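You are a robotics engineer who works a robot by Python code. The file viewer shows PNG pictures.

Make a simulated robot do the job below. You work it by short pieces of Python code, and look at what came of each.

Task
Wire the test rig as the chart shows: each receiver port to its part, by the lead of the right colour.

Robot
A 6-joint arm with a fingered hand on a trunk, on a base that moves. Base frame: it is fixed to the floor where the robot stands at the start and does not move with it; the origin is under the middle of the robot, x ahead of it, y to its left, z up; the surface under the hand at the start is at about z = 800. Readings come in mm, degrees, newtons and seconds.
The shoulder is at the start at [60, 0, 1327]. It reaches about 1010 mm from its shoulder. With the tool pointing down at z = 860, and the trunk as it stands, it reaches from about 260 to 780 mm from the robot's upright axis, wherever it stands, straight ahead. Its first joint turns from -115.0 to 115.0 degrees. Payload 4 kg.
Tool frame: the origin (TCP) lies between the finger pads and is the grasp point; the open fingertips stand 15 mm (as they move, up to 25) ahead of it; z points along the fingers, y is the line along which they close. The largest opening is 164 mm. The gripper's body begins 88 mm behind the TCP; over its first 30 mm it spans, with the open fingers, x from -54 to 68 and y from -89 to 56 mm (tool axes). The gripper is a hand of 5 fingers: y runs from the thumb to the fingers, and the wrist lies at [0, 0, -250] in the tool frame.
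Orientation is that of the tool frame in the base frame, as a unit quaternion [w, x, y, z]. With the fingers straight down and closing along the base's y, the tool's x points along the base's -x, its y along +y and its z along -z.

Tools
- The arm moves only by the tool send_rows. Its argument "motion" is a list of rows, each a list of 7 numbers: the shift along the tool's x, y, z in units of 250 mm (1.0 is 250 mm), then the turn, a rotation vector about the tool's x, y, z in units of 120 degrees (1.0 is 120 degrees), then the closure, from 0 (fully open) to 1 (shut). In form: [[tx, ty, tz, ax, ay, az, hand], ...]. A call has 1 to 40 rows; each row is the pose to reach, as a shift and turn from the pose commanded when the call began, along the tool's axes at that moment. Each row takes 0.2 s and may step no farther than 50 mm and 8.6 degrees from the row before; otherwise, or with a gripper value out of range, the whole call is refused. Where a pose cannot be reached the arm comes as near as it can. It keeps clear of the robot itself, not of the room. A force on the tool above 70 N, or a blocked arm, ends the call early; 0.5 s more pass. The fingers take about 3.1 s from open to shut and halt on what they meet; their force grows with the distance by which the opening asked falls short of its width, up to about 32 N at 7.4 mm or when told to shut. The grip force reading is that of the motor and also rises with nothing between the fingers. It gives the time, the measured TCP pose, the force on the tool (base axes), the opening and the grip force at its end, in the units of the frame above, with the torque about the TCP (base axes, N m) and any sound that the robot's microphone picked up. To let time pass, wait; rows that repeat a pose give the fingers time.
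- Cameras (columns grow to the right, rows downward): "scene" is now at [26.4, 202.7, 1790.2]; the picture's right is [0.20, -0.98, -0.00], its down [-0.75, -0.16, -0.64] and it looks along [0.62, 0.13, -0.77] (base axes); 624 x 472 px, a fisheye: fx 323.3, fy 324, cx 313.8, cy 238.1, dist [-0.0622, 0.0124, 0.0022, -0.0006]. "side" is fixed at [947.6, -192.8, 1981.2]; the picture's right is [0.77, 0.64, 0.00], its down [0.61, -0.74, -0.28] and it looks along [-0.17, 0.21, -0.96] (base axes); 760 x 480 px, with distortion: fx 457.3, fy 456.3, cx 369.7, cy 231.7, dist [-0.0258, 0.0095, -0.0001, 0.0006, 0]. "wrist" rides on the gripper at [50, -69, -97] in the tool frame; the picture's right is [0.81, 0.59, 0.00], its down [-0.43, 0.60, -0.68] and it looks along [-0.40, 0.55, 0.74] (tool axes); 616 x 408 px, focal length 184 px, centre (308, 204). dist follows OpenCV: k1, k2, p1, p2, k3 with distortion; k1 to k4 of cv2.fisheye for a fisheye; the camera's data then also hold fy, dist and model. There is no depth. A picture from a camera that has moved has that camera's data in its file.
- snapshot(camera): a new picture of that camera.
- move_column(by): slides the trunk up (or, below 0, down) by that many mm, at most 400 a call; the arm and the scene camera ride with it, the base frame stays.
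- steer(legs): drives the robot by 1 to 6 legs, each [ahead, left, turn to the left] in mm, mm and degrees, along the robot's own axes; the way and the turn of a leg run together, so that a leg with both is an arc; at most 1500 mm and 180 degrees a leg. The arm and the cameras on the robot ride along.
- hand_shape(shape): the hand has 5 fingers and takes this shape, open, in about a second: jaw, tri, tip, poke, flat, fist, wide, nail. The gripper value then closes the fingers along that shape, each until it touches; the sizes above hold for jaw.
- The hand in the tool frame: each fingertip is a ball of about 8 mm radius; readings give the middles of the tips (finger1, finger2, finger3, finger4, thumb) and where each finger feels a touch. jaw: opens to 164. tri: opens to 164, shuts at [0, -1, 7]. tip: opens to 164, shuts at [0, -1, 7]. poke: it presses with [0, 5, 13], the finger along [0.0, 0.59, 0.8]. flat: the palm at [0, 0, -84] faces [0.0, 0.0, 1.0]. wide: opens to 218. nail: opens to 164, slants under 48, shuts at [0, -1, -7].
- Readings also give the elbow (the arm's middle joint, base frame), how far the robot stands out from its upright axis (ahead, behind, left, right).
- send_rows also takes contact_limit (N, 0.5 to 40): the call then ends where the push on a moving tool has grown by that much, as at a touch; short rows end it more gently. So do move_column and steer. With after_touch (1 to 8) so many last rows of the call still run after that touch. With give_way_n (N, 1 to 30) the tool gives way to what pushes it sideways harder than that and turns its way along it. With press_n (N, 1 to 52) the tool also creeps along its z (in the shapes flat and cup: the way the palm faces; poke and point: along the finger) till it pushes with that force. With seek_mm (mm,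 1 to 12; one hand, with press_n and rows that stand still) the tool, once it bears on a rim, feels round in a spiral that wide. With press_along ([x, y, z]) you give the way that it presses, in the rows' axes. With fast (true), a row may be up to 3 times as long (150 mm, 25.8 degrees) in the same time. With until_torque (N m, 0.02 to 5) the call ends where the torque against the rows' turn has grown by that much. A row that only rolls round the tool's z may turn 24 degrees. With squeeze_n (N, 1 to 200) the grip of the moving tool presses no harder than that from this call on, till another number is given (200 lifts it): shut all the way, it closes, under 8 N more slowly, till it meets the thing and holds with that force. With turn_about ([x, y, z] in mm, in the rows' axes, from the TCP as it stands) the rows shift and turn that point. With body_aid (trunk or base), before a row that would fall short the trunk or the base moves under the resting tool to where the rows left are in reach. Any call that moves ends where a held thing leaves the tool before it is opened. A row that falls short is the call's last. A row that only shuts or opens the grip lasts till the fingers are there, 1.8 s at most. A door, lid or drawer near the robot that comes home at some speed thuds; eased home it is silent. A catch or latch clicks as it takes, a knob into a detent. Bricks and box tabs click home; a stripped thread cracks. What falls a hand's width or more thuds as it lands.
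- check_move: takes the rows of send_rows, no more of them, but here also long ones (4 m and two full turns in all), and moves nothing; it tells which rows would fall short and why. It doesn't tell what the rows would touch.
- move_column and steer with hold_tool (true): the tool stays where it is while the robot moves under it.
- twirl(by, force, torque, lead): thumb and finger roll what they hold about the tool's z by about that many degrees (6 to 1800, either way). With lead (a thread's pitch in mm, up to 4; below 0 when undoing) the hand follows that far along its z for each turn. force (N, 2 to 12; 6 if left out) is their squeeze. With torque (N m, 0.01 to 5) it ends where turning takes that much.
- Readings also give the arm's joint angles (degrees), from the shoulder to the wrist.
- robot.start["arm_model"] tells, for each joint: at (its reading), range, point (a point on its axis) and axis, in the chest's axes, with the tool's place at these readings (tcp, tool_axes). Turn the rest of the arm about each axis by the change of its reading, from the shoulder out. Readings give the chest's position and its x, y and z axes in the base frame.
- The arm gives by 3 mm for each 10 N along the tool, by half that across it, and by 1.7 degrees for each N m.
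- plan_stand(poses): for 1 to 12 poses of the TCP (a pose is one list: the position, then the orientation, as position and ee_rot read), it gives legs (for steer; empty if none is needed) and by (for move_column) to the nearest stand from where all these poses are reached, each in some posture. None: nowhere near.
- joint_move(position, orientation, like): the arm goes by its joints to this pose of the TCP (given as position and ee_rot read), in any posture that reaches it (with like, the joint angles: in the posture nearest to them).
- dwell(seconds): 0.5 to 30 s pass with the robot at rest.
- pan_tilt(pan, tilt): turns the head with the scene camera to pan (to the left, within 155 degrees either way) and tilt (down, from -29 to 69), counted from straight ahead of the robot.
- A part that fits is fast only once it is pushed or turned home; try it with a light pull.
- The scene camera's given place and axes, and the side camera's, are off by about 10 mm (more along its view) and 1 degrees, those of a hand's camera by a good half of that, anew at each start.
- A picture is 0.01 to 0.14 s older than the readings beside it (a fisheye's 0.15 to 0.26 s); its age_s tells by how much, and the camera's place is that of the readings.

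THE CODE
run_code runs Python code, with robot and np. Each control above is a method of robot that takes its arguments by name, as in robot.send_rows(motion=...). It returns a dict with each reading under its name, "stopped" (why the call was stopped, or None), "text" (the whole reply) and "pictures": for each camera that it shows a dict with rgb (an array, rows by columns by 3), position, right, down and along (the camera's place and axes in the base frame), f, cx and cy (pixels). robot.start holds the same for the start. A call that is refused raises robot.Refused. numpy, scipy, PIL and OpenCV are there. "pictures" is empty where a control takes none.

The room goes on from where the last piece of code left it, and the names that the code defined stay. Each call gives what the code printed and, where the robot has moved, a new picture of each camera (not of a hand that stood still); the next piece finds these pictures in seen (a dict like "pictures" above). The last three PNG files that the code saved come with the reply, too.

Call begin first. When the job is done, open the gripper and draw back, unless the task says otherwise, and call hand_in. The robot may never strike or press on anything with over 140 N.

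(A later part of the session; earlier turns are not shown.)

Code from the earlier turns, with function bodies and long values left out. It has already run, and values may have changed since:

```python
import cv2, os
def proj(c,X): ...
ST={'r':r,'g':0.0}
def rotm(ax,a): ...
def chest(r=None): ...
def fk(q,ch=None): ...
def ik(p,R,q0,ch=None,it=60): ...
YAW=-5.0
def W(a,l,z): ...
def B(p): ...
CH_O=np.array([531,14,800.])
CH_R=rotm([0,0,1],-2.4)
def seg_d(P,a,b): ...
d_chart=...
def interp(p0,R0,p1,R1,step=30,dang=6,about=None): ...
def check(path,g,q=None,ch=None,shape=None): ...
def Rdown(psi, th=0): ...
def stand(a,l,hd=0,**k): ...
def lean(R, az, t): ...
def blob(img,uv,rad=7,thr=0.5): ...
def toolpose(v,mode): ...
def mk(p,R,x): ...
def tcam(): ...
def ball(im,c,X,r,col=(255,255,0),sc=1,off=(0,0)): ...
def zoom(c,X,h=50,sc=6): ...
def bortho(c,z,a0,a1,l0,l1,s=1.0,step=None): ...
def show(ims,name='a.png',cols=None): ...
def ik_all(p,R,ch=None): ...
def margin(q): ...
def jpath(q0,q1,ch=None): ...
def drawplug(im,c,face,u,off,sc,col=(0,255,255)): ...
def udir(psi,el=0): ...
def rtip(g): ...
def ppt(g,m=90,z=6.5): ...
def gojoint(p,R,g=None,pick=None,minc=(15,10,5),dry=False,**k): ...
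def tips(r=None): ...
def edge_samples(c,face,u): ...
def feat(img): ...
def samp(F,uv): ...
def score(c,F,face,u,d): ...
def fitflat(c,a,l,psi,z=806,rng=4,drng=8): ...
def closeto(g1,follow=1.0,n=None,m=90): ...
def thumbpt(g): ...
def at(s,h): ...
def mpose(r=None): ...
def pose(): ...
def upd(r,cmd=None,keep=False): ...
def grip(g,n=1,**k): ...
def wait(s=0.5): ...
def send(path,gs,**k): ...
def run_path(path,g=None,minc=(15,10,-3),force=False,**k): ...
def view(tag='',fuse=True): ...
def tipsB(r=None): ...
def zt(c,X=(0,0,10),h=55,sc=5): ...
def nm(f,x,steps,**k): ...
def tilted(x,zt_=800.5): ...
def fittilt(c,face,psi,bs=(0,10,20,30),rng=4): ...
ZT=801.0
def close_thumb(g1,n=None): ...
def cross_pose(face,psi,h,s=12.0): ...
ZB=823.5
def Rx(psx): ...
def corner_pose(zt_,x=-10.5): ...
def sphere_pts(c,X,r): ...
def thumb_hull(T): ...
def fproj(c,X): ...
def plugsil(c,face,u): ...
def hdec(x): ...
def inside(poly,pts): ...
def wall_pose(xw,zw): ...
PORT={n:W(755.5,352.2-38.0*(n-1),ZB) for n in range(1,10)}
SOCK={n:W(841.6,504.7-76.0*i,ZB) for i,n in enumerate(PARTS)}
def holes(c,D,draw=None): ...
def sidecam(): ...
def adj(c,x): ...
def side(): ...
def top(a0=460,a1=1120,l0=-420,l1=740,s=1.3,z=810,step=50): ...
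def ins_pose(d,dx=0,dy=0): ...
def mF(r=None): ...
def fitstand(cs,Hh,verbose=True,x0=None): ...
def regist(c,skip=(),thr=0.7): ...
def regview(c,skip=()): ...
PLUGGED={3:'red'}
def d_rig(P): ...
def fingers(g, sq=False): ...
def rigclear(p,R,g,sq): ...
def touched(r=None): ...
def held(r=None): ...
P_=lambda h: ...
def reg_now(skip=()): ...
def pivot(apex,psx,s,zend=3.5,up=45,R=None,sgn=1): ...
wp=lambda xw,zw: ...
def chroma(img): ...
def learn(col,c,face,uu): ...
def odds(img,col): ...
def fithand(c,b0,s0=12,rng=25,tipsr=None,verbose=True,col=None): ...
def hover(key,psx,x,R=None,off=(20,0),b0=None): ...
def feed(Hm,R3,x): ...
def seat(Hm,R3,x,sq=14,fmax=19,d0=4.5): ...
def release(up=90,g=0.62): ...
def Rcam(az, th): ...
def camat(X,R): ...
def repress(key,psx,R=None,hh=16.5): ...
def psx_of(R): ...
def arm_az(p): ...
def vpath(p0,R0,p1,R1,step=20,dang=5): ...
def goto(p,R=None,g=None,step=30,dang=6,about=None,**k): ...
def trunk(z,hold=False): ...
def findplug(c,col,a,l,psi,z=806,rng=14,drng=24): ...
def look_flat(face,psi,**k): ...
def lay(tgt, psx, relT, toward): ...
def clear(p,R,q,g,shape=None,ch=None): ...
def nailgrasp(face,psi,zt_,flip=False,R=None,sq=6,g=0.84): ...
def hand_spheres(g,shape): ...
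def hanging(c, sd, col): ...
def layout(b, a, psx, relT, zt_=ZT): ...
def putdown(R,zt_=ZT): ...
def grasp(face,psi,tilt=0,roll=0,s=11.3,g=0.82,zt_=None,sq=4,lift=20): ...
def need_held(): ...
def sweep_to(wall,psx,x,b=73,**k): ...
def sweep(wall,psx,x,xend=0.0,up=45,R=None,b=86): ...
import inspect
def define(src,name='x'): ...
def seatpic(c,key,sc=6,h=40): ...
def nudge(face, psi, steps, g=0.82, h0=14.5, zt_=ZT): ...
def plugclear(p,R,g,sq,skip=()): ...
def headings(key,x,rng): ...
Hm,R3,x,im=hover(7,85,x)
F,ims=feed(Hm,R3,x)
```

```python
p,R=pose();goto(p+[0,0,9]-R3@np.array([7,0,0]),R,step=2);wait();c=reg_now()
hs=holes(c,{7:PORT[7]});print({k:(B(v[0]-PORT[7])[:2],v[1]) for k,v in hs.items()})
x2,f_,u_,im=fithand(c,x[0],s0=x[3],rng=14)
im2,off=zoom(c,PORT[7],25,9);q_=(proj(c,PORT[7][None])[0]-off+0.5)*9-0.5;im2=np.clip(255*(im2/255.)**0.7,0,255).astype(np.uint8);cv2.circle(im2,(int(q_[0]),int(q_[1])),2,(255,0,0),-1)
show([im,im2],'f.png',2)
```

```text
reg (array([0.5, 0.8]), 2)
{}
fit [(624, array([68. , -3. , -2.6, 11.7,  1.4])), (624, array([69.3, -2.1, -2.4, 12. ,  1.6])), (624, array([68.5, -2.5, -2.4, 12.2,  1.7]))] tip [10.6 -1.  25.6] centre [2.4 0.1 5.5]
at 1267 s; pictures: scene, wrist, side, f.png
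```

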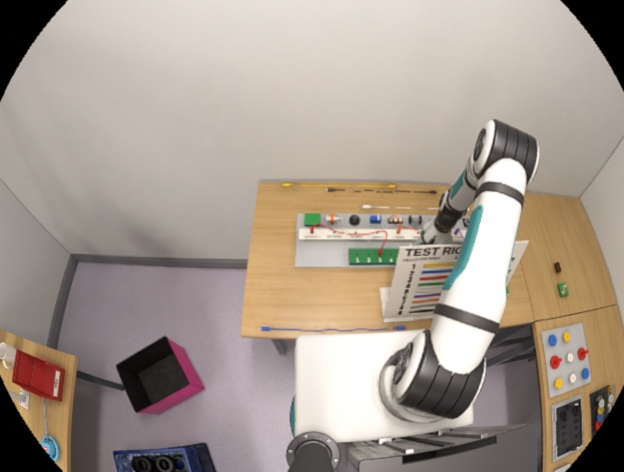

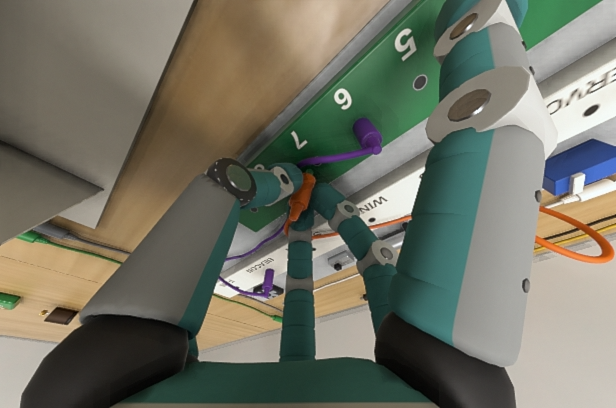

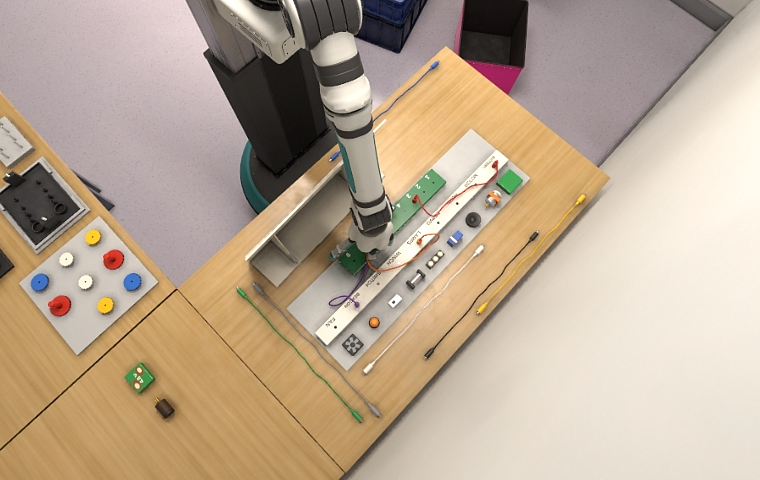

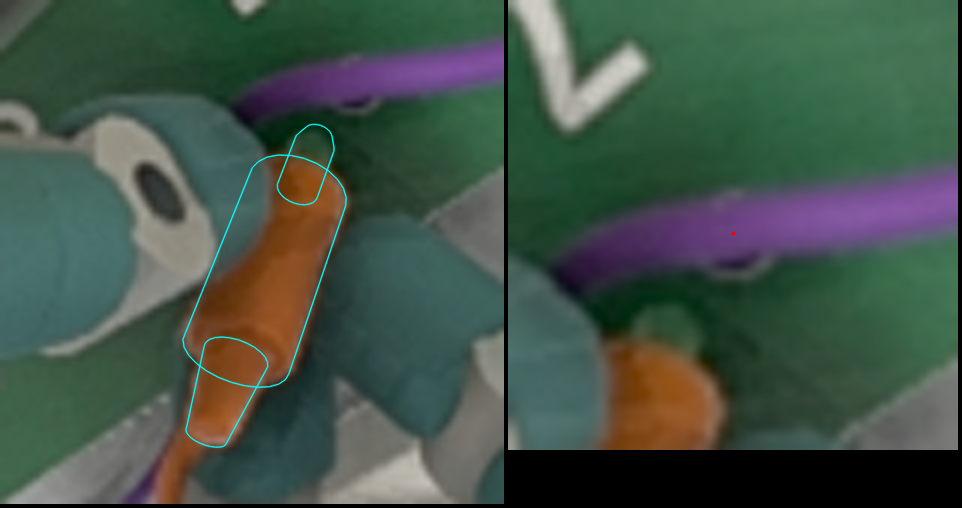

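```python
def pre(Hm,R3,x,dt=(0,0,0),h=1.5):
    f_,u_=hdec(x);hc=f_+7.5*u_+np.array(dt,float)
    goto(Hm+[0,0,6+2.5]-R3@hc,R3,step=5);goto(Hm+[0,0,h+2.5]-R3@hc,R3,step=2);wait();c=view(fuse=False)
    ct=tcam();im,off=zoom(ct|{'rgb':c['rgb']},hc,16,14);im=np.clip(255*(im/255.)**0.6,0,255).astype(np.uint8);im2=im.copy()
    q_=(proj(ct,hc[None])[0]-off+0.5)*14-0.5;cv2.circle(im2,(int(q_[0]),int(q_[1])),int(2.5*1.25*14),(255,0,0),1)
    t=np.linspace(0,6.283,40);ring=hc+np.c_[3.3*np.cos(t),3.3*np.sin(t),0*t+h+2.5];q2=(proj(ct,ring)-off+0.5)*14-0.5;cv2.polylines(im2,[np.round(q2).astype(np.int32)],True,(255,255,0),1)
    return [im,im2]
x=x2.copy();Hm=PORT[7].copy()
ims=pre(Hm,R3,x,dt=(-0.8,1.6,0));show(ims,'f.png',2)
```

```text
at 1270 s; pictures: scene, wrist, side, f.png
```

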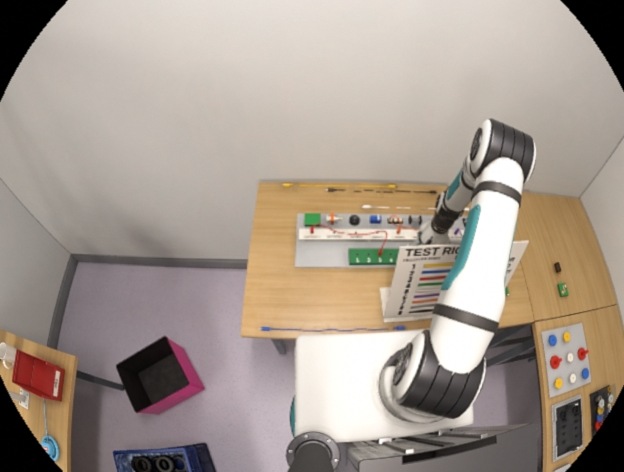

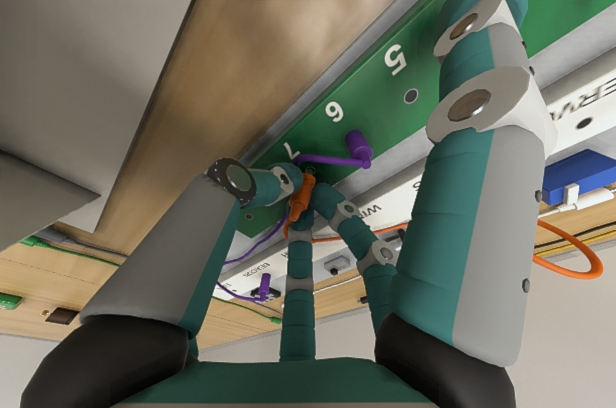

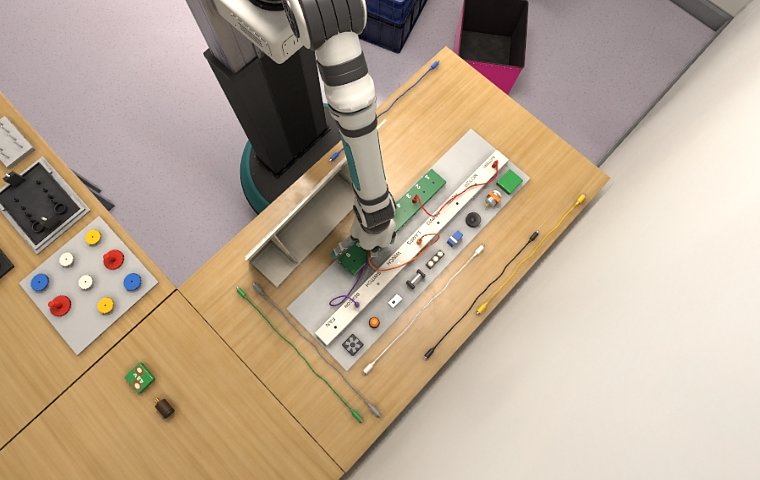

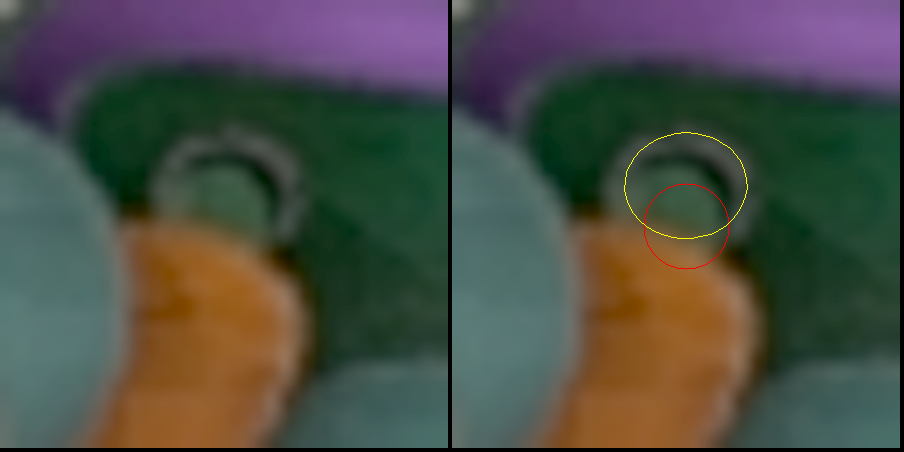

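```python
def along(R3,d1,d2=1.5):
    p,_=pose();q=p+R3@np.array(d1,float)
    r=send(interp(p,R3,q,R3,step=0.7)+interp(q,R3,q-[0,0,d2],R3,step=0.7),1.0,contact_limit=3.5);wait();F=mF();print('fed',F,r['stopped'])
    c=view(fuse=False);ct=tcam();f_,u_=hdec(x);im,off=zoom(ct|{'rgb':c['rgb']},f_+7.5*u_,16,14);return np.clip(255*(im/255.)**0.6,0,255).astype(np.uint8)
im=along(R3,(-1.1,1.9,4.0));show([im],'f.png',1)
```

```text
fed [-0.1 -0.4  1.2] stopped in row 10: the force on the tool changed by as much as was asked; the commanded pose now lies on the row's line, as far along as the tool got
at 1273 s; pictures: scene, wrist, side, f.png
```

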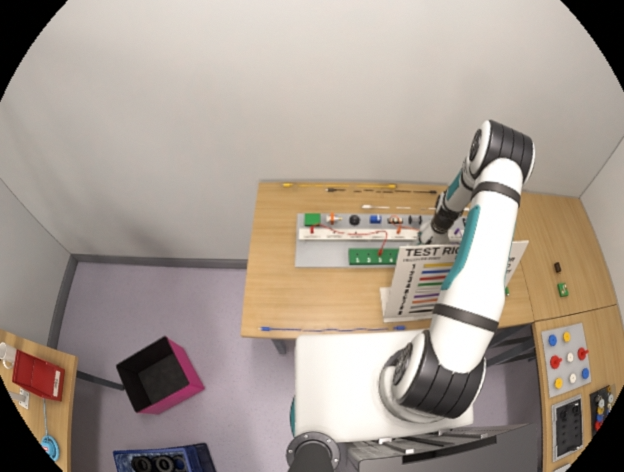

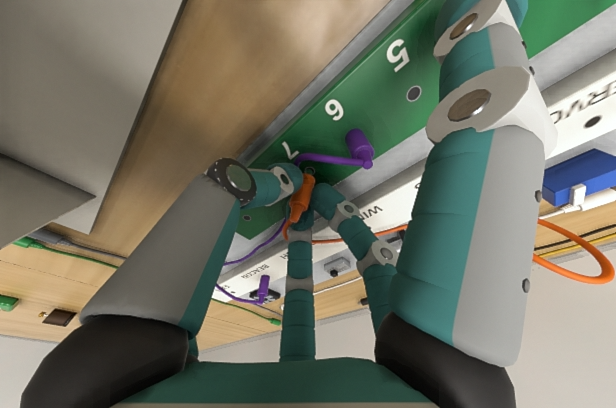

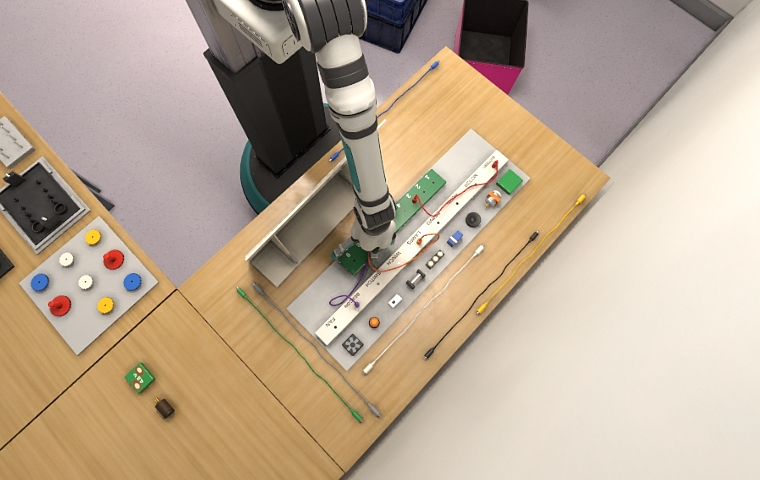

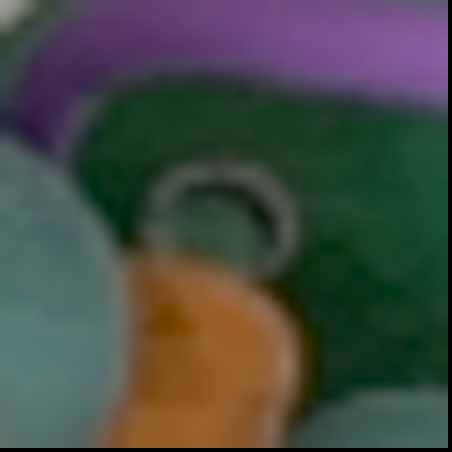

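```python
dep,Fp=seat(Hm,R3,x);print(tipsB()[[1,2,4],2]-ZB);tips()
c=view(fuse=False);im,off=zoom(c,c['p']+c['R']@np.array([0,0,10.]),40,6);show([np.clip(255*(im/255.)**0.7,0,255).astype(np.uint8)],'f.png',1)
```

```text
upright [-0.3 -1.   2.6] None
  d 6.0 depth 7.3 F [ 0.1 -0.6  5. ] gap 10.2  
  d 7.5 depth 6.7 F [-0.9 -0.4  7. ] gap 10.5  
  d 9.0 depth 7.2 F [0.6 0.1 9. ] gap 10.9  
  d 10.2 depth 8.3 F [ 0.5  0.5 11.5] gap 11.0  
  d 11.4 depth 7.9 F [ 0.4  0.3 12.2] gap 11.1  
  d 12.6 depth 8.3 F [ 0.2  0.3 14.6] gap 11.2  
  d 13.8 depth 7.5 F [-1.6  0.5 15.2] gap 11.2  
  d 15.0 depth 8.0 F [-0.9  1.  17. ] gap 11.4  
  d 16.2 depth 10.4 F [-0.8  1.3 16.3] gap 11.3  
  d 17.4 depth 11.4 F [-2.4 -1.2 17.8] gap 11.4  
  d 18.6 depth 11.6 F [-1.9  0.7 19.4] gap 11.8  
unloaded depth 10.1 F [2.1 0.5 0.5]; pull -0.6 N; end [-2.1 -0.3  2.9]
[10.6 12.6 12.3]
gap 9.7 ff 14.2 F [-1.7, 0.1, 3.1] tips [[88.9, -28.8, 5.0], [7.4, 10.9, 6.8], [-6.9, 9.2, 4.8], [-89.2, -28.3, 5.2], [0.6, -10.4, 5.1]] touch [None, [4.4, 5.3, 6.5], [-1.7, 5.1, 4.5], None, [1.6, -5.1, 4.5]] stop None
at 1295 s; pictures: scene, wrist, side, f.png
```

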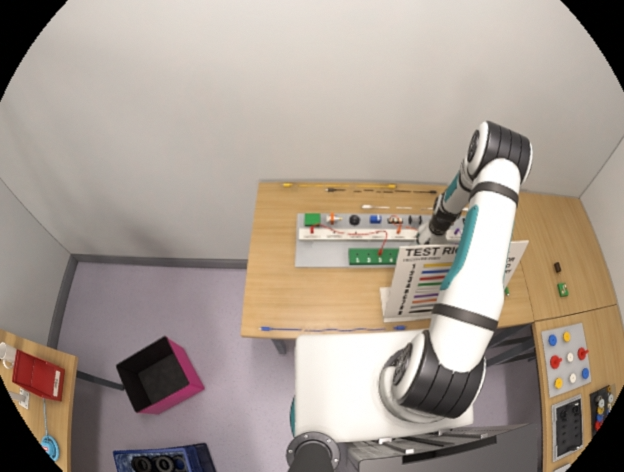

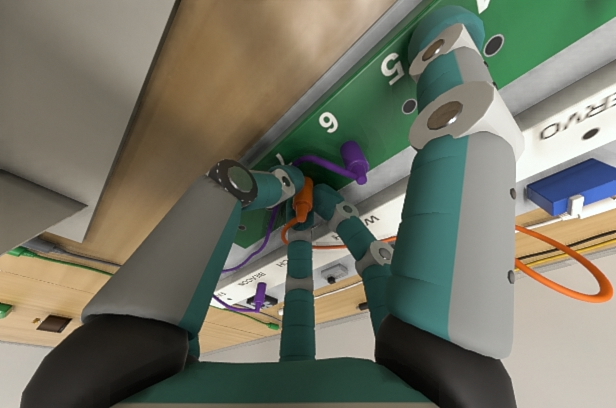

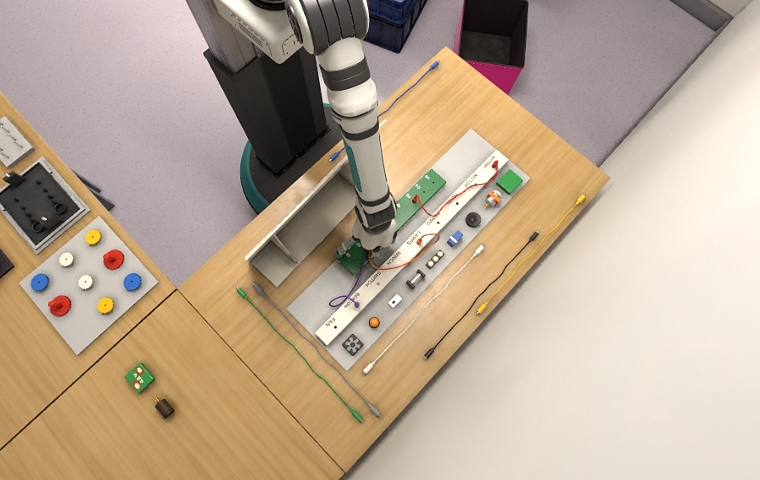

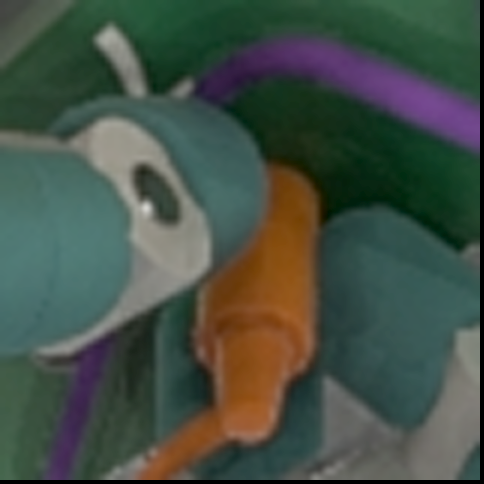

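```python
PLUGGED[7]='orange'
c=release(up=50);ims=seatpic(c,7)
im=repress(7,85,hh=18)
c=release(up=110);show(ims+seatpic(c,7),'f.png',4)
```

```text
reg None
rig clear [ 8.8 25.3]
gap 4.1 ff 9.8 F [-0.5, 0.2, 0.7] tips [[90.1, -30.1, 4.6], [7.7, 9.2, 7.9], [-7.7, 8.6, 7.8], [-90.7, -29.9, 5.4], [-0.1, -12.2, 6.1]] touch [None, [4.2, 5.2, 8.0], [-4.6, 4.0, 8.5], None, [1.6, -6.6, 8.2]] stop None
  d 1.5 sank 0.5 F [-0.5  0.5  4. ] 
  d 3.0 sank 1.0 F [0.4 0.5 7. ] 
  d 4.5 sank 0.7 F [0.9 0.2 7.9] 
  d 6.0 sank 1.0 F [0.4 1.  9.8] 
  d 7.5 sank 2.1 F [-0.8  1.  12.5] 
  d 9.0 sank 2.4 F [-2.6  0.6 15.3] 
  d 10.5 sank 2.6 F [-3.   1.2 19.4] 
unloaded sank 0.9 [2.9 0.2 0.1]
at 1328 s; pictures: scene, wrist, side, f.png
```

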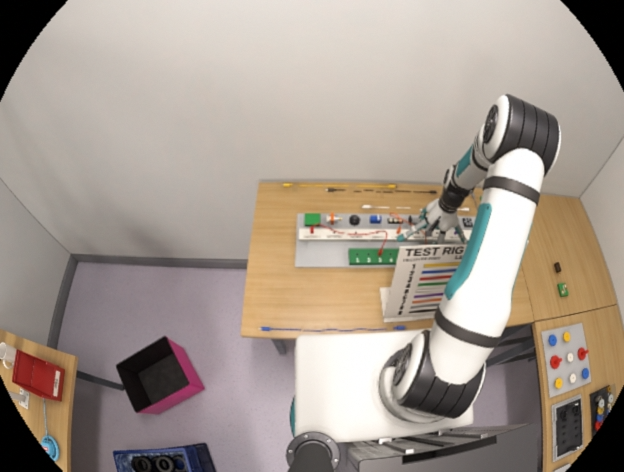

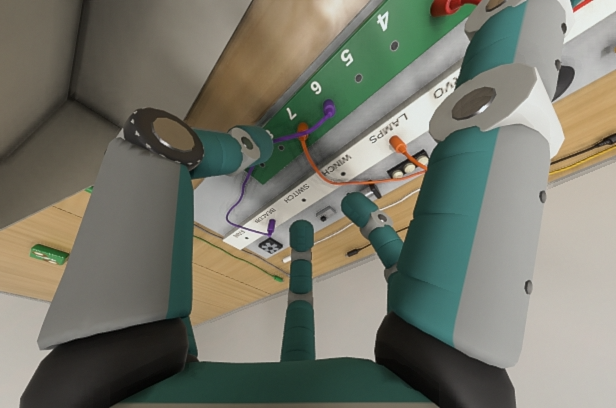

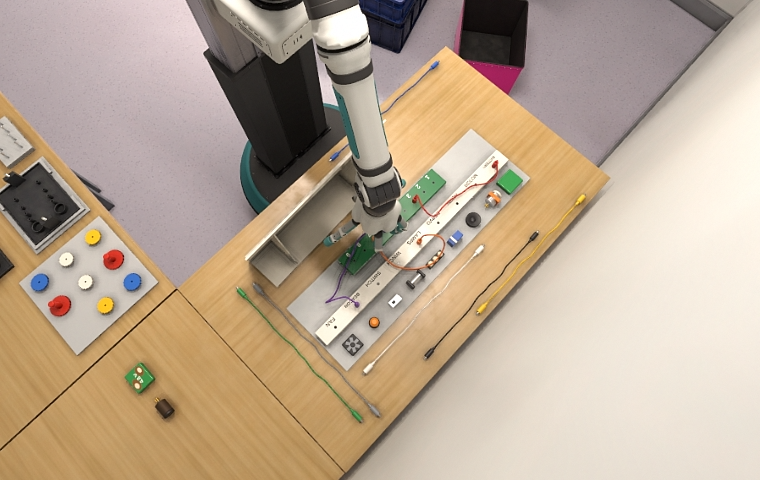

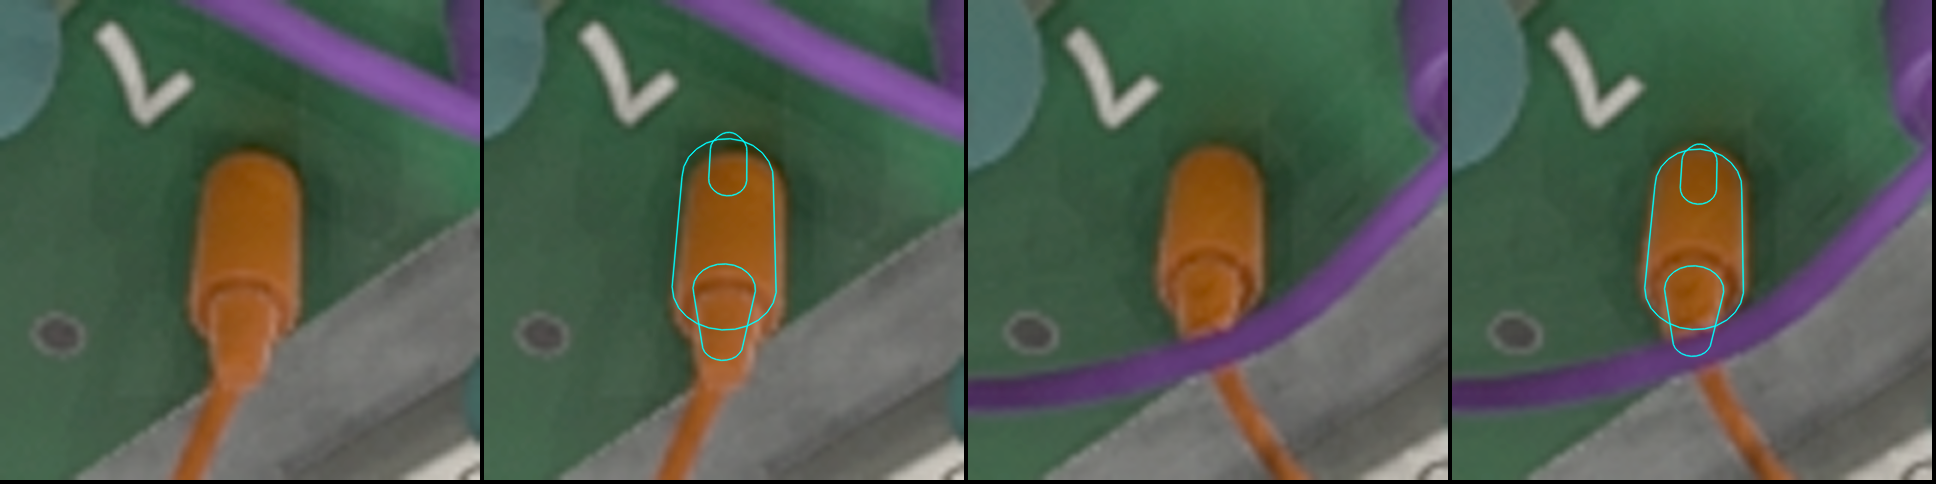

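```python
wait();c=view(fuse=False);print(mF(),B(pose()[0]))
show([cv2.resize(c['rgb'][70:260,170:400],None,fx=4,fy=4,interpolation=cv2.INTER_CUBIC),top(660,900,-120,220,2.3,850)],'f.png',2)
```

```text
[ 0.   0.3 -0.1] [754.6 123.7 956.4]
at 1328 s; pictures: scene, wrist, side, f.png
```

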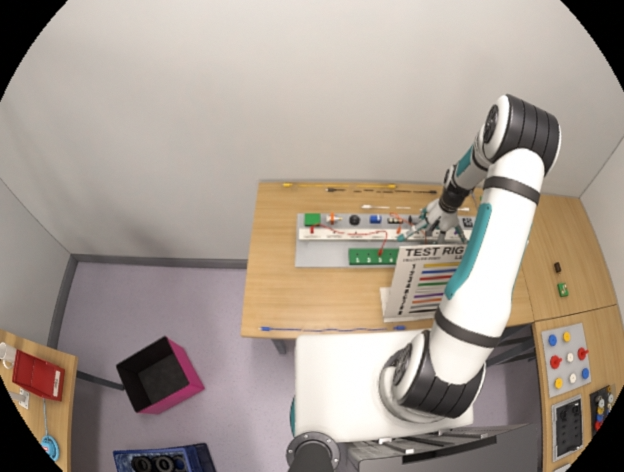

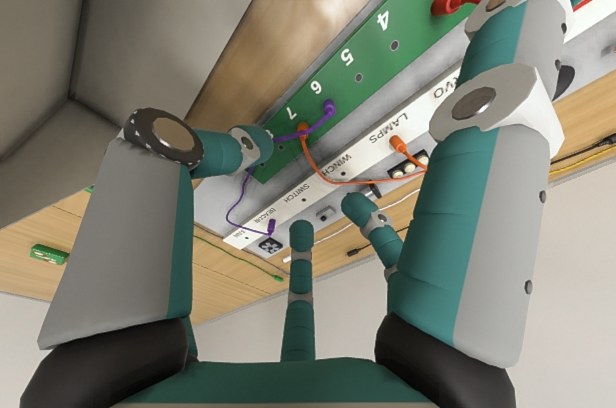

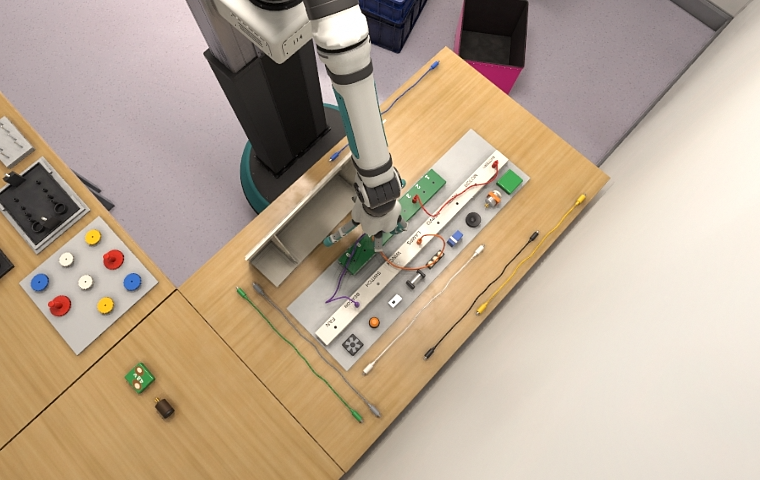

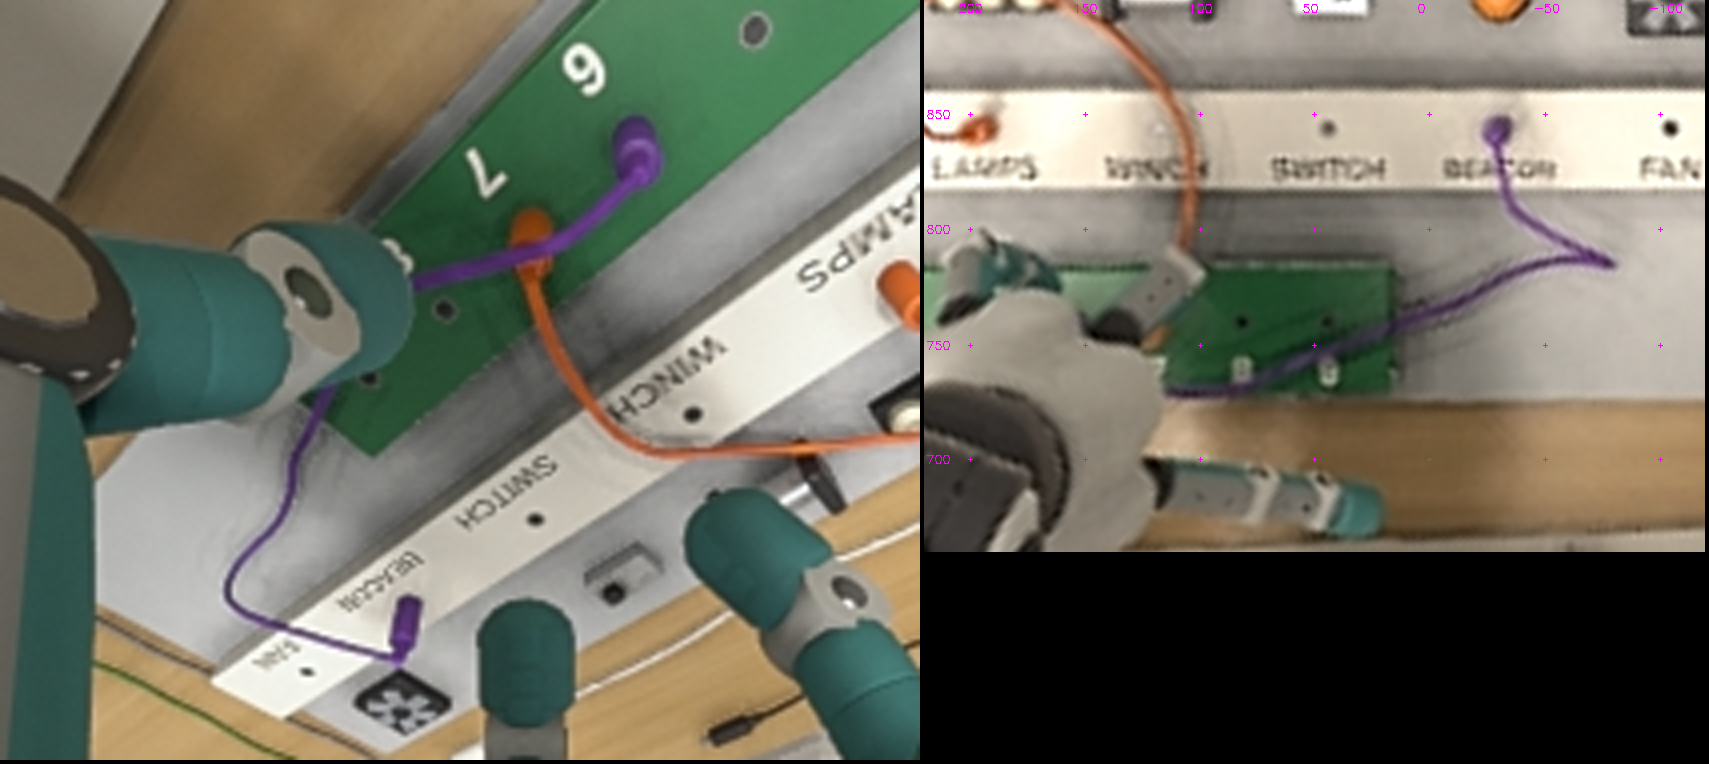

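```python
goto(W(800,60,1100),Rx(150),step=20);stand(224,100)
upd(robot.hand_shape(shape='nail'));ST['g']=0.0
goto(W(800,-150,1150),Rx(180),g=0.72,step=25)
goto(W(720,-290,1000),step=25)
for nm_,(a_,l_) in dict(green=(608,-213),grey=(630,-176)).items():
  for roll in (0,8,15,22):
    R=lean(Rx(180),270,roll);p=W(a_,l_,ZT+8)-R@np.array([0,-1.4,-7])
    print(nm_,roll,R[:,2],check(interp(*pose(),p+[0,0,60],R,step=20)+[(p,R)],0.84)[:3])
```

```text
stand [219.7  90.2] 0.9000000000000004 None
green 0 [ 0.  0. -1.] (array([  0.1, 271. ,   1. ]), np.float64(9.9483077036812e-05), np.float64(9.305803950325199))
green 8 [-0.  -0.1 -1. ] (array([-23.6, 271. ,  -1.6]), np.float64(0.00019661354332250978), np.float64(24.11068565358878))
green 15 [-0.  -0.3 -1. ] (array([-43.1, 271. ,  -3.8]), np.float64(0.00019509060334278267), np.float64(21.884551341945667))
green 22 [-0.  -0.4 -0.9] (array([-47.5, 271. ,  -5.9]), np.float64(0.00027345466282906286), np.float64(21.104290124581112))
grey 0 [ 0.  0. -1.] (array([-31.4, 268. ,   1. ]), np.float64(0.00010152983859923526), np.float64(9.384645875296059))
grey 8 [-0.  -0.1 -1. ] (array([-55. , 268. ,  -1.6]), np.float64(0.00020779804619114583), np.float64(23.40939992982593))
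grey 15 [-0.  -0.3 -1. ] (array([-55. , 268. ,  -3.8]), np.float64(0.00020429904094124024), np.float64(18.165825175790978))
grey 22 [-0.  -0.4 -0.9] (array([-55. , 268.8,  -5.9]), np.float64(0.0002735613437961749), np.float64(19.60325639065443))
at 1339 s; pictures: scene, wrist, side
```

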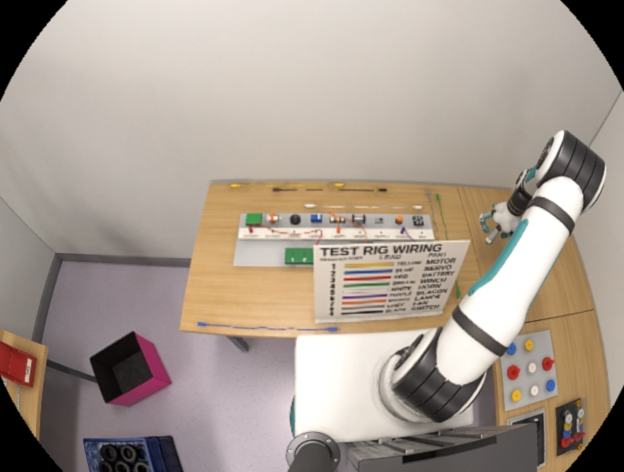

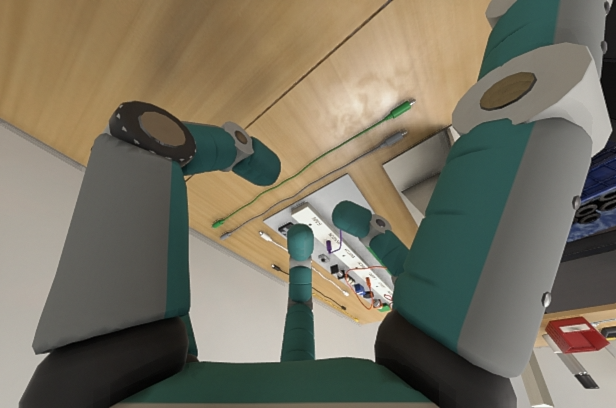

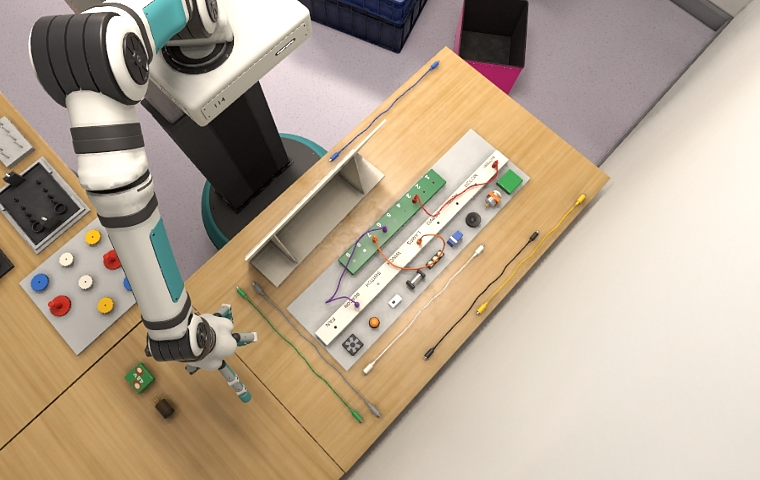

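```python
for nm_,(a_,l_) in dict(green=(608,-213),grey=(630,-176)).items():
  for az,roll in ((90,4),(90,6),(90,8),(90,15),(135,6),(135,10),(180,8),(180,15)):
    R=lean(Rx(180),az,roll);p=W(a_,l_,ZT+8)-R@np.array([0,-1.4,-7])
    print(nm_,az,roll,check(interp(*pose(),p-60*R[:,2],R,step=20)+[(p,R)],0.84)[0])
```

```text
green 90 4 [  2.5 271.   -0.4]
green 90 6 [  3.8 271.   -1.1]
green 90 8 [  5.2 271.   -1.7]
green 90 15 [ 10.3 271.   -5.2]
green 135 6 [  2.9 270.5  -6.9]
green 135 10 [  5.  270.2 -14.1]
green 180 8 [ -1.7 270.1 -11.6]
green 180 15 [ -7.7 269.4 -25.1]
grey 90 4 [-22.9 268.8  -0.4]
grey 90 6 [-19.2 268.8  -1.1]
grey 90 8 [-15.5 268.8  -1.7]
grey 90 15 [-11.  268.8  -5.2]
grey 135 6 [-20.2 268.3  -6.9]
grey 135 10 [-13.4 268.  -14.1]
grey 180 8 [-34.9 267.9 -11.6]
grey 180 15 [-28.9 267.2 -25.1]
at 1339 s; pictures: none, as the robot has not moved
```

```python
def chest_at(a,l,z):
    cp,cR=chest();return (W(a,l,z),rotm([0,0,1],YAW))
def trystand(a,l,z,p,R,g):
    ch=chest_at(a,l,z);q=np.array(ST['r']['joint angles'],float)
    az=np.degrees(np.arctan2(*(B(p)[:2]-[a+60,l])[::-1]));q[0]=az;q[6]=0
    best=None
    for q6 in (-120,0,120):
        q[6]=q6;q1,e=ik(p,R,q,ch,it=150)
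        if best is None or e<best[1]: best=(q1,e)
    return clear(p,R,best[0],g,None,ch),round(best[1],4),np.round(best[0])
for nm_,(a_,l_) in dict(green=(608,-213),grey=(630,-176)).items():
  for st in ((220,90,1310),(220,90,1450),(220,30,1310),(220,30,1450),(280,30,1450),(280,30,1310),(150,-20,1450)):
    out=[]
    for roll in (0,5):
        R=lean(Rx(180),90,roll);p=W(a_,l_,ZT+8)-R@np.array([0,-1.4,-7]);m,e,q=trystand(*st,p,R,0.84);out.append((round(float(m[0])),float(e)))
    print(nm_,st,out,q)
```

```text
green (220, 90, 1310) [(0, 0.0), (3, 0.0)] [  44.   63.    0.  104.   12.   17. -146.]
green (220, 90, 1450) [(0, 0.0), (3, 0.0001)] [  44.   85.    0.   85.   15.   14. -149.]
green (220, 30, 1310) [(0, 0.0001), (3, 0.0)] [  39.   61.    0.  111.   20.   12. -148.]
green (220, 30, 1450) [(0, 0.0002), (3, 0.0001)] [  39.   84.    0.   93. -151.   -8.   23.]
green (280, 30, 1450) [(0, 0.0), (3, 0.0002)] [  44.   83.    0.  100. -106.   -4.  -28.]
green (280, 30, 1310) [(0, 0.0005), (3, 0.0001)] [  44.   60.    0.  118. -146.   -6.   12.]
green (150, -20, 1450) [(0, 0.0), (3, 0.0)] [  28.   85.    0.   87.   22.   12. -140.]
grey (220, 90, 1310) [(-31, 0.0), (-21, 0.0)] [  39.   63.    0.  105.   14.   16. -143.]
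grey (220, 90, 1450) [(-31, 0.0), (-21, 0.0)] [  39.   85.    0.   87. -162.  -12.   33.]
grey (220, 30, 1310) [(-30, 0.0), (-21, 0.0)] [  33.   61.    0.  112.   23.   11. -145.]
grey (220, 30, 1450) [(-30, 0.0002), (-21, 0.0001)] [  33.   83.    0.   93.   34.    7. -157.]
grey (280, 30, 1450) [(-30, 0.0), (-21, 0.0002)] [ 38.  83.   0. 101. -83.  -4. -45.]
grey (280, 30, 1310) [(-30, 0.0003), (-21, 0.0002)] [  38.   60.    0.  120. -134.   -5.    7.]
grey (150, -20, 1450) [(-30, 0.0001), (-21, 0.0)] [  23.   85.    0.   86.   23.   12. -135.]
at 1339 s; pictures: none, as the robot has not moved
```

```python
define('''
def _poly_d(X,poly):
    d=np.min([seg_d(X,poly[i],poly[(i+1)%len(poly)]) for i in range(len(poly))],axis=0);ins=np.zeros(len(X),bool)
    for i in range(len(poly)):
        a,b=poly[i],poly[(i+1)%len(poly)]
        if a[1]!=b[1]: ins^=((a[1]>X[:,1])!=(b[1]>X[:,1]))&(X[:,0]<(b[0]-a[0])*(X[:,1]-a[1])/(b[1]-a[1])+a[0])
    d[ins]=0;return d
def d_chart(P):
    Q=(P-CH_O)@CH_R;X=Q[:,[0,2]];y=np.abs(Q[:,1])
    d1=np.hypot(_poly_d(X,np.array([[-3,0],[122,0],[122,8],[75,150],[114,298],[104,302]],float)),np.maximum(y-145,0))
    d2=np.hypot(_poly_d(X,np.array([[-3,0],[122,0],[122,8],[14,8],[116,298],[104,302]],float)),np.maximum(y-214,0))
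    return np.minimum(d1,d2)
''','chart')
for nm_,(a_,l_) in dict(green=(608,-213),grey=(630,-176)).items():
  for roll in (0,5,10):
    R=lean(Rx(180),90,roll);p=W(a_,l_,ZT+8)-R@np.array([0,-1.4,-7]);S=hand_spheres(0.84,'nail');P=S[:,:3]@R.T+p;d=d_chart(P)-S[:,3];i=d.argmin()
    print(nm_,roll,trystand(220,90,1310,p,R,0.84)[0],S[i],round(d[i],1))
goto(W(760,-290,1000),Rx(200));wait();c=view(fuse=False)
def chartlines(c,im,sc=1,off=(0,0)):
    E=[]
    for y in (-214,214): E+=[[(0,y,0),(110,y,300)],[(0,y,4),(122,y,4)]]
    E+=[[(110,-214,300),(110,214,300)],[(122,-214,4),(122,214,4)]]
    for y in (-145,145): E+=[[(122,y,8),(75,y,150)]]
    for a,b in E:
        P=np.linspace(a,b,20)@CH_R.T+CH_O;q=(proj(c,P)-off+0.5)*sc-0.5
        ok=((P-c['position'])@c['along'])>20
        cv2.polylines(im,[np.round(q[ok]).astype(np.int32)],False,(255,0,255),1)
    return im
sd=side();show([chartlines(sd,cv2.resize(sd['rgb'][100:320,200:420],None,fx=4,fy=4,interpolation=cv2.INTER_CUBIC),4,np.array([200,100]))],'f.png',1)
```

```text
green 0 [  2.9 371.8   1. ] [ 35.3  48.5 -40.   11. ] 2.9
green 5 [  4.7 371.8  -0.7] [ 35.3  48.5 -40.   11. ] 4.7
green 10 [  7.4 371.8  -2.4] [ 35.3  48.5 -40.   11. ] 7.4
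grey 0 [-31.4 349.8   1. ] [   0.    0. -250.   52.] -26.8
grey 5 [-13.1 349.8  -0.7] [   0.    0. -250.   52.] -5.6
grey 10 [  0.9 349.8  -2.4] [12.4 17.1 -7.   8. ] 0.9
at 1340 s; pictures: scene, wrist, side, f.png
```

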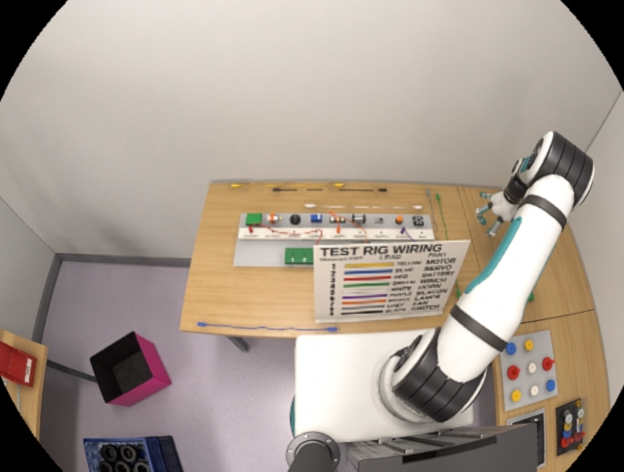

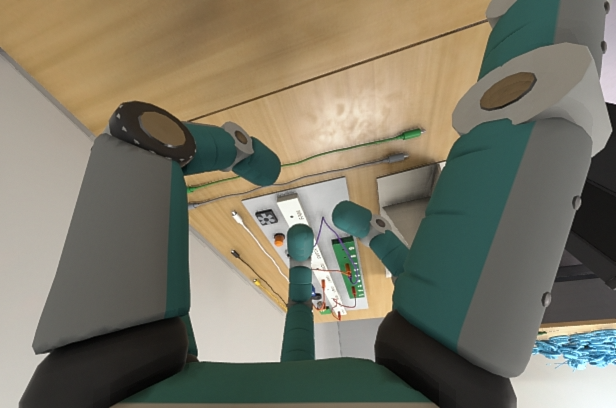

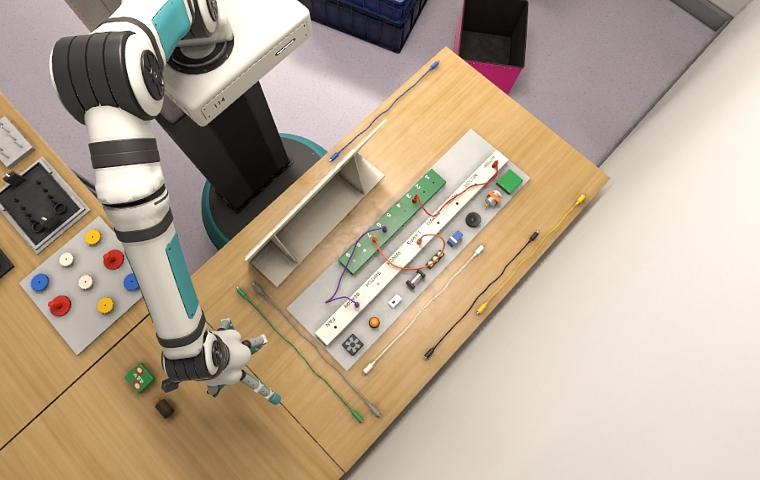

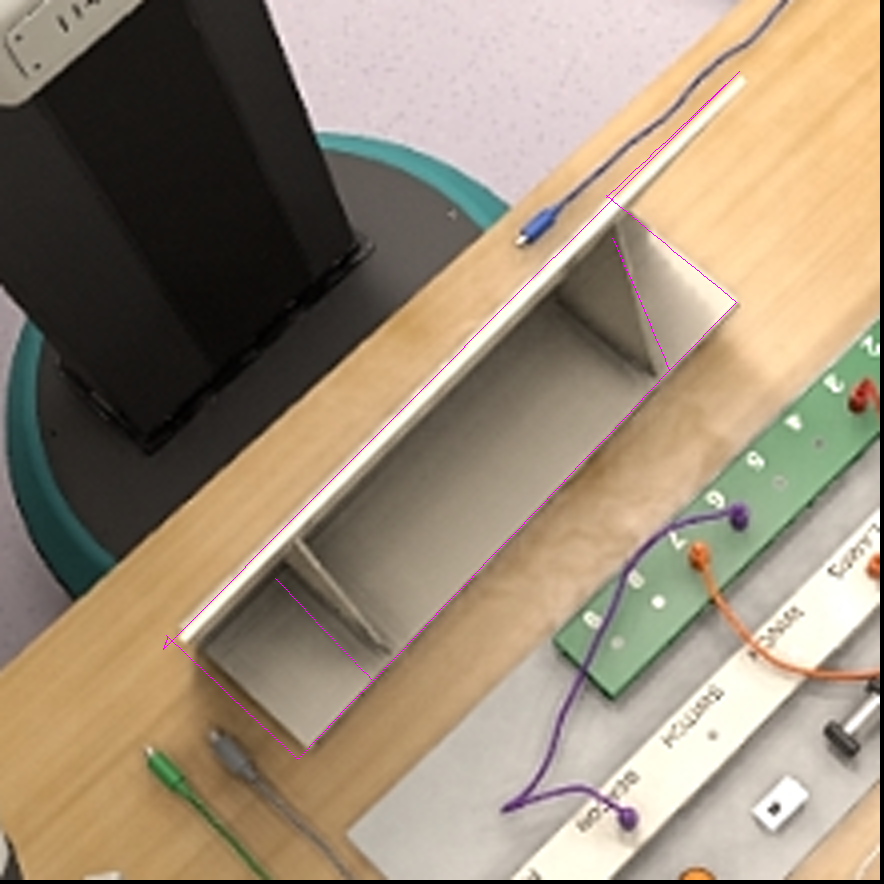

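```python
goto(W(680,-270,920),Rx(180),g=0.84,step=15);goto(W(608,-240,845),step=10);wait();c=view()
face,psi,sc=fitflat(c,596,-212,180,z=806,rng=8,drng=8);print(B(face),psi,sc)
im,off=zoom(c,face-10*udir(psi),42,5);drawplug(im,c,face,udir(psi),off,5)
learn('green',view(fuse=False),face,udir(psi));ST['col']='green'
show([im],'f.png',1)
```

```text
[ 595.  -212.6  806. ] 180.30771143503915 0.24897808088592033
colour green [24. 49. 28.] 71
at 1345 s; pictures: scene, wrist, side, f.png
```

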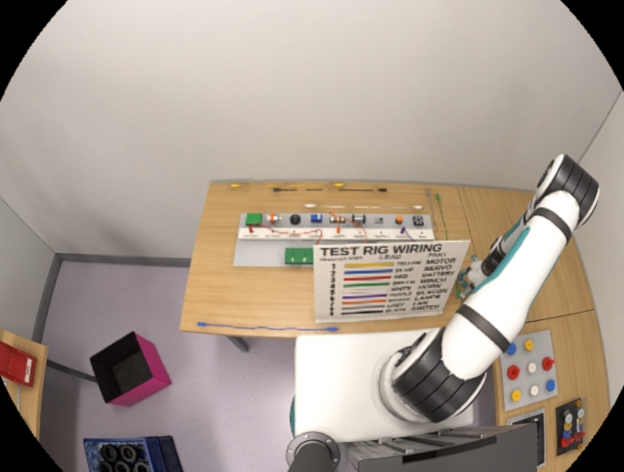

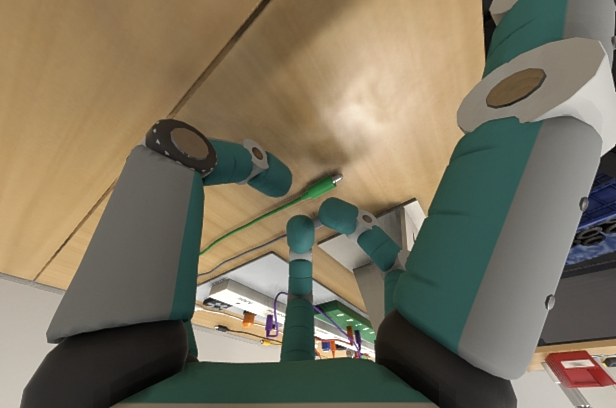

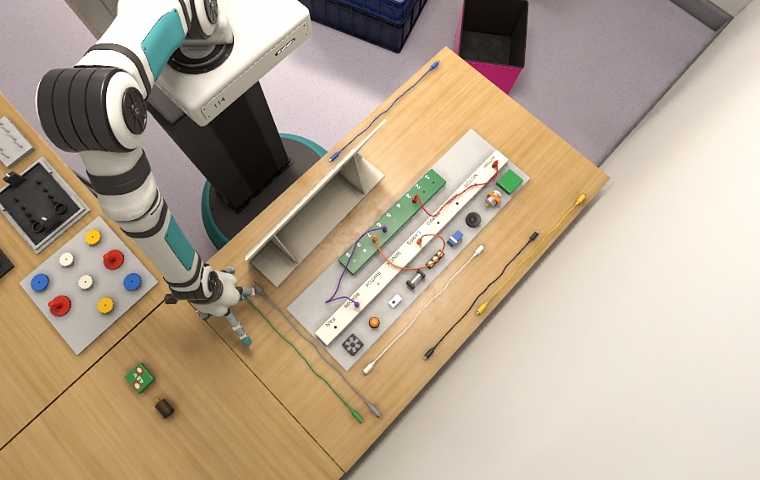

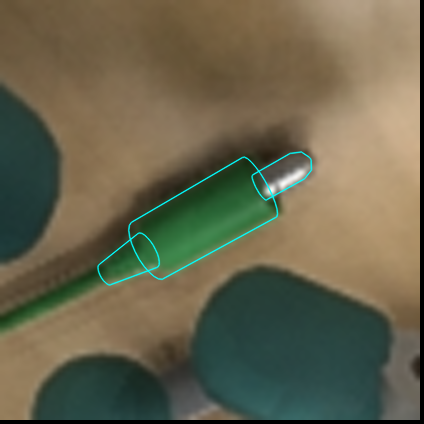

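```python
define(inspect.getsource(run_path).replace("m,e,j,q=check(path,g)","m,e,j,q=check(path,g);minc=np.minimum(minc,ST.get('minc') or (99,99,99))"),'run_path')
R=lean(Rx(psi),90,4);ST['minc']=(1,10,-3)
P_=lambda h:np.r_[(face-11.8*udir(psi))[:2],ZT+h]-R@np.array([0,-1.4,-7])
try:
    r=goto(P_(32),R,g=0.85,step=4,contact_limit=2.5);print(mF())
    assert not r['stopped']
    ims=nailgrasp(face,psi,ZT,R=R,g=0.85)
    goto(pose()[0]+W(25,-40,10),R,step=6)
finally: ST['minc']=None
show(ims,'f.png',2)
```

```text
[-0.4 -0.2  0.7]
STOPPED stopped in row 7: the force on the tool changed by as much as was aske
tips at [11.7 12.1 11.8 10.1  9. ]
pressed [11.  11.4 12.4  9.4  8.3] [-0.2, -0.7, 1.7]
gap 8.8 ff 6.1 F [0.1, -0.8, 5.2] tips [[101.6, -32.8, -2.1], [7.4, 9.7, -8.2], [-7.6, 10.9, -7.0], [-100.9, -31.8, -2.4], [-0.2, -12.2, -8.1]] touch [[101.1, -32.0, 4.0], [7.3, 4.4, -1.5], [-7.4, 4.5, -1.5], [-100.9, -33.3, 3.7], [-0.1, -8.1, -4.3]] stop None
gap 9.1 ff 6.3 F [-0.1, 0.2, -0.2] tips [[88.4, -29.3, 5.7], [7.4, 9.7, -8.2], [-7.6, 10.9, -7.0], [-90.4, -29.1, 5.2], [-0.2, -12.2, -8.1]] touch [None, [6.5, 4.2, -1.6], [-7.6, 5.0, -1.9], None, [-0.1, -6.8, -5.0]] stop None
at 1359 s; pictures: scene, wrist, side, f.png
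```

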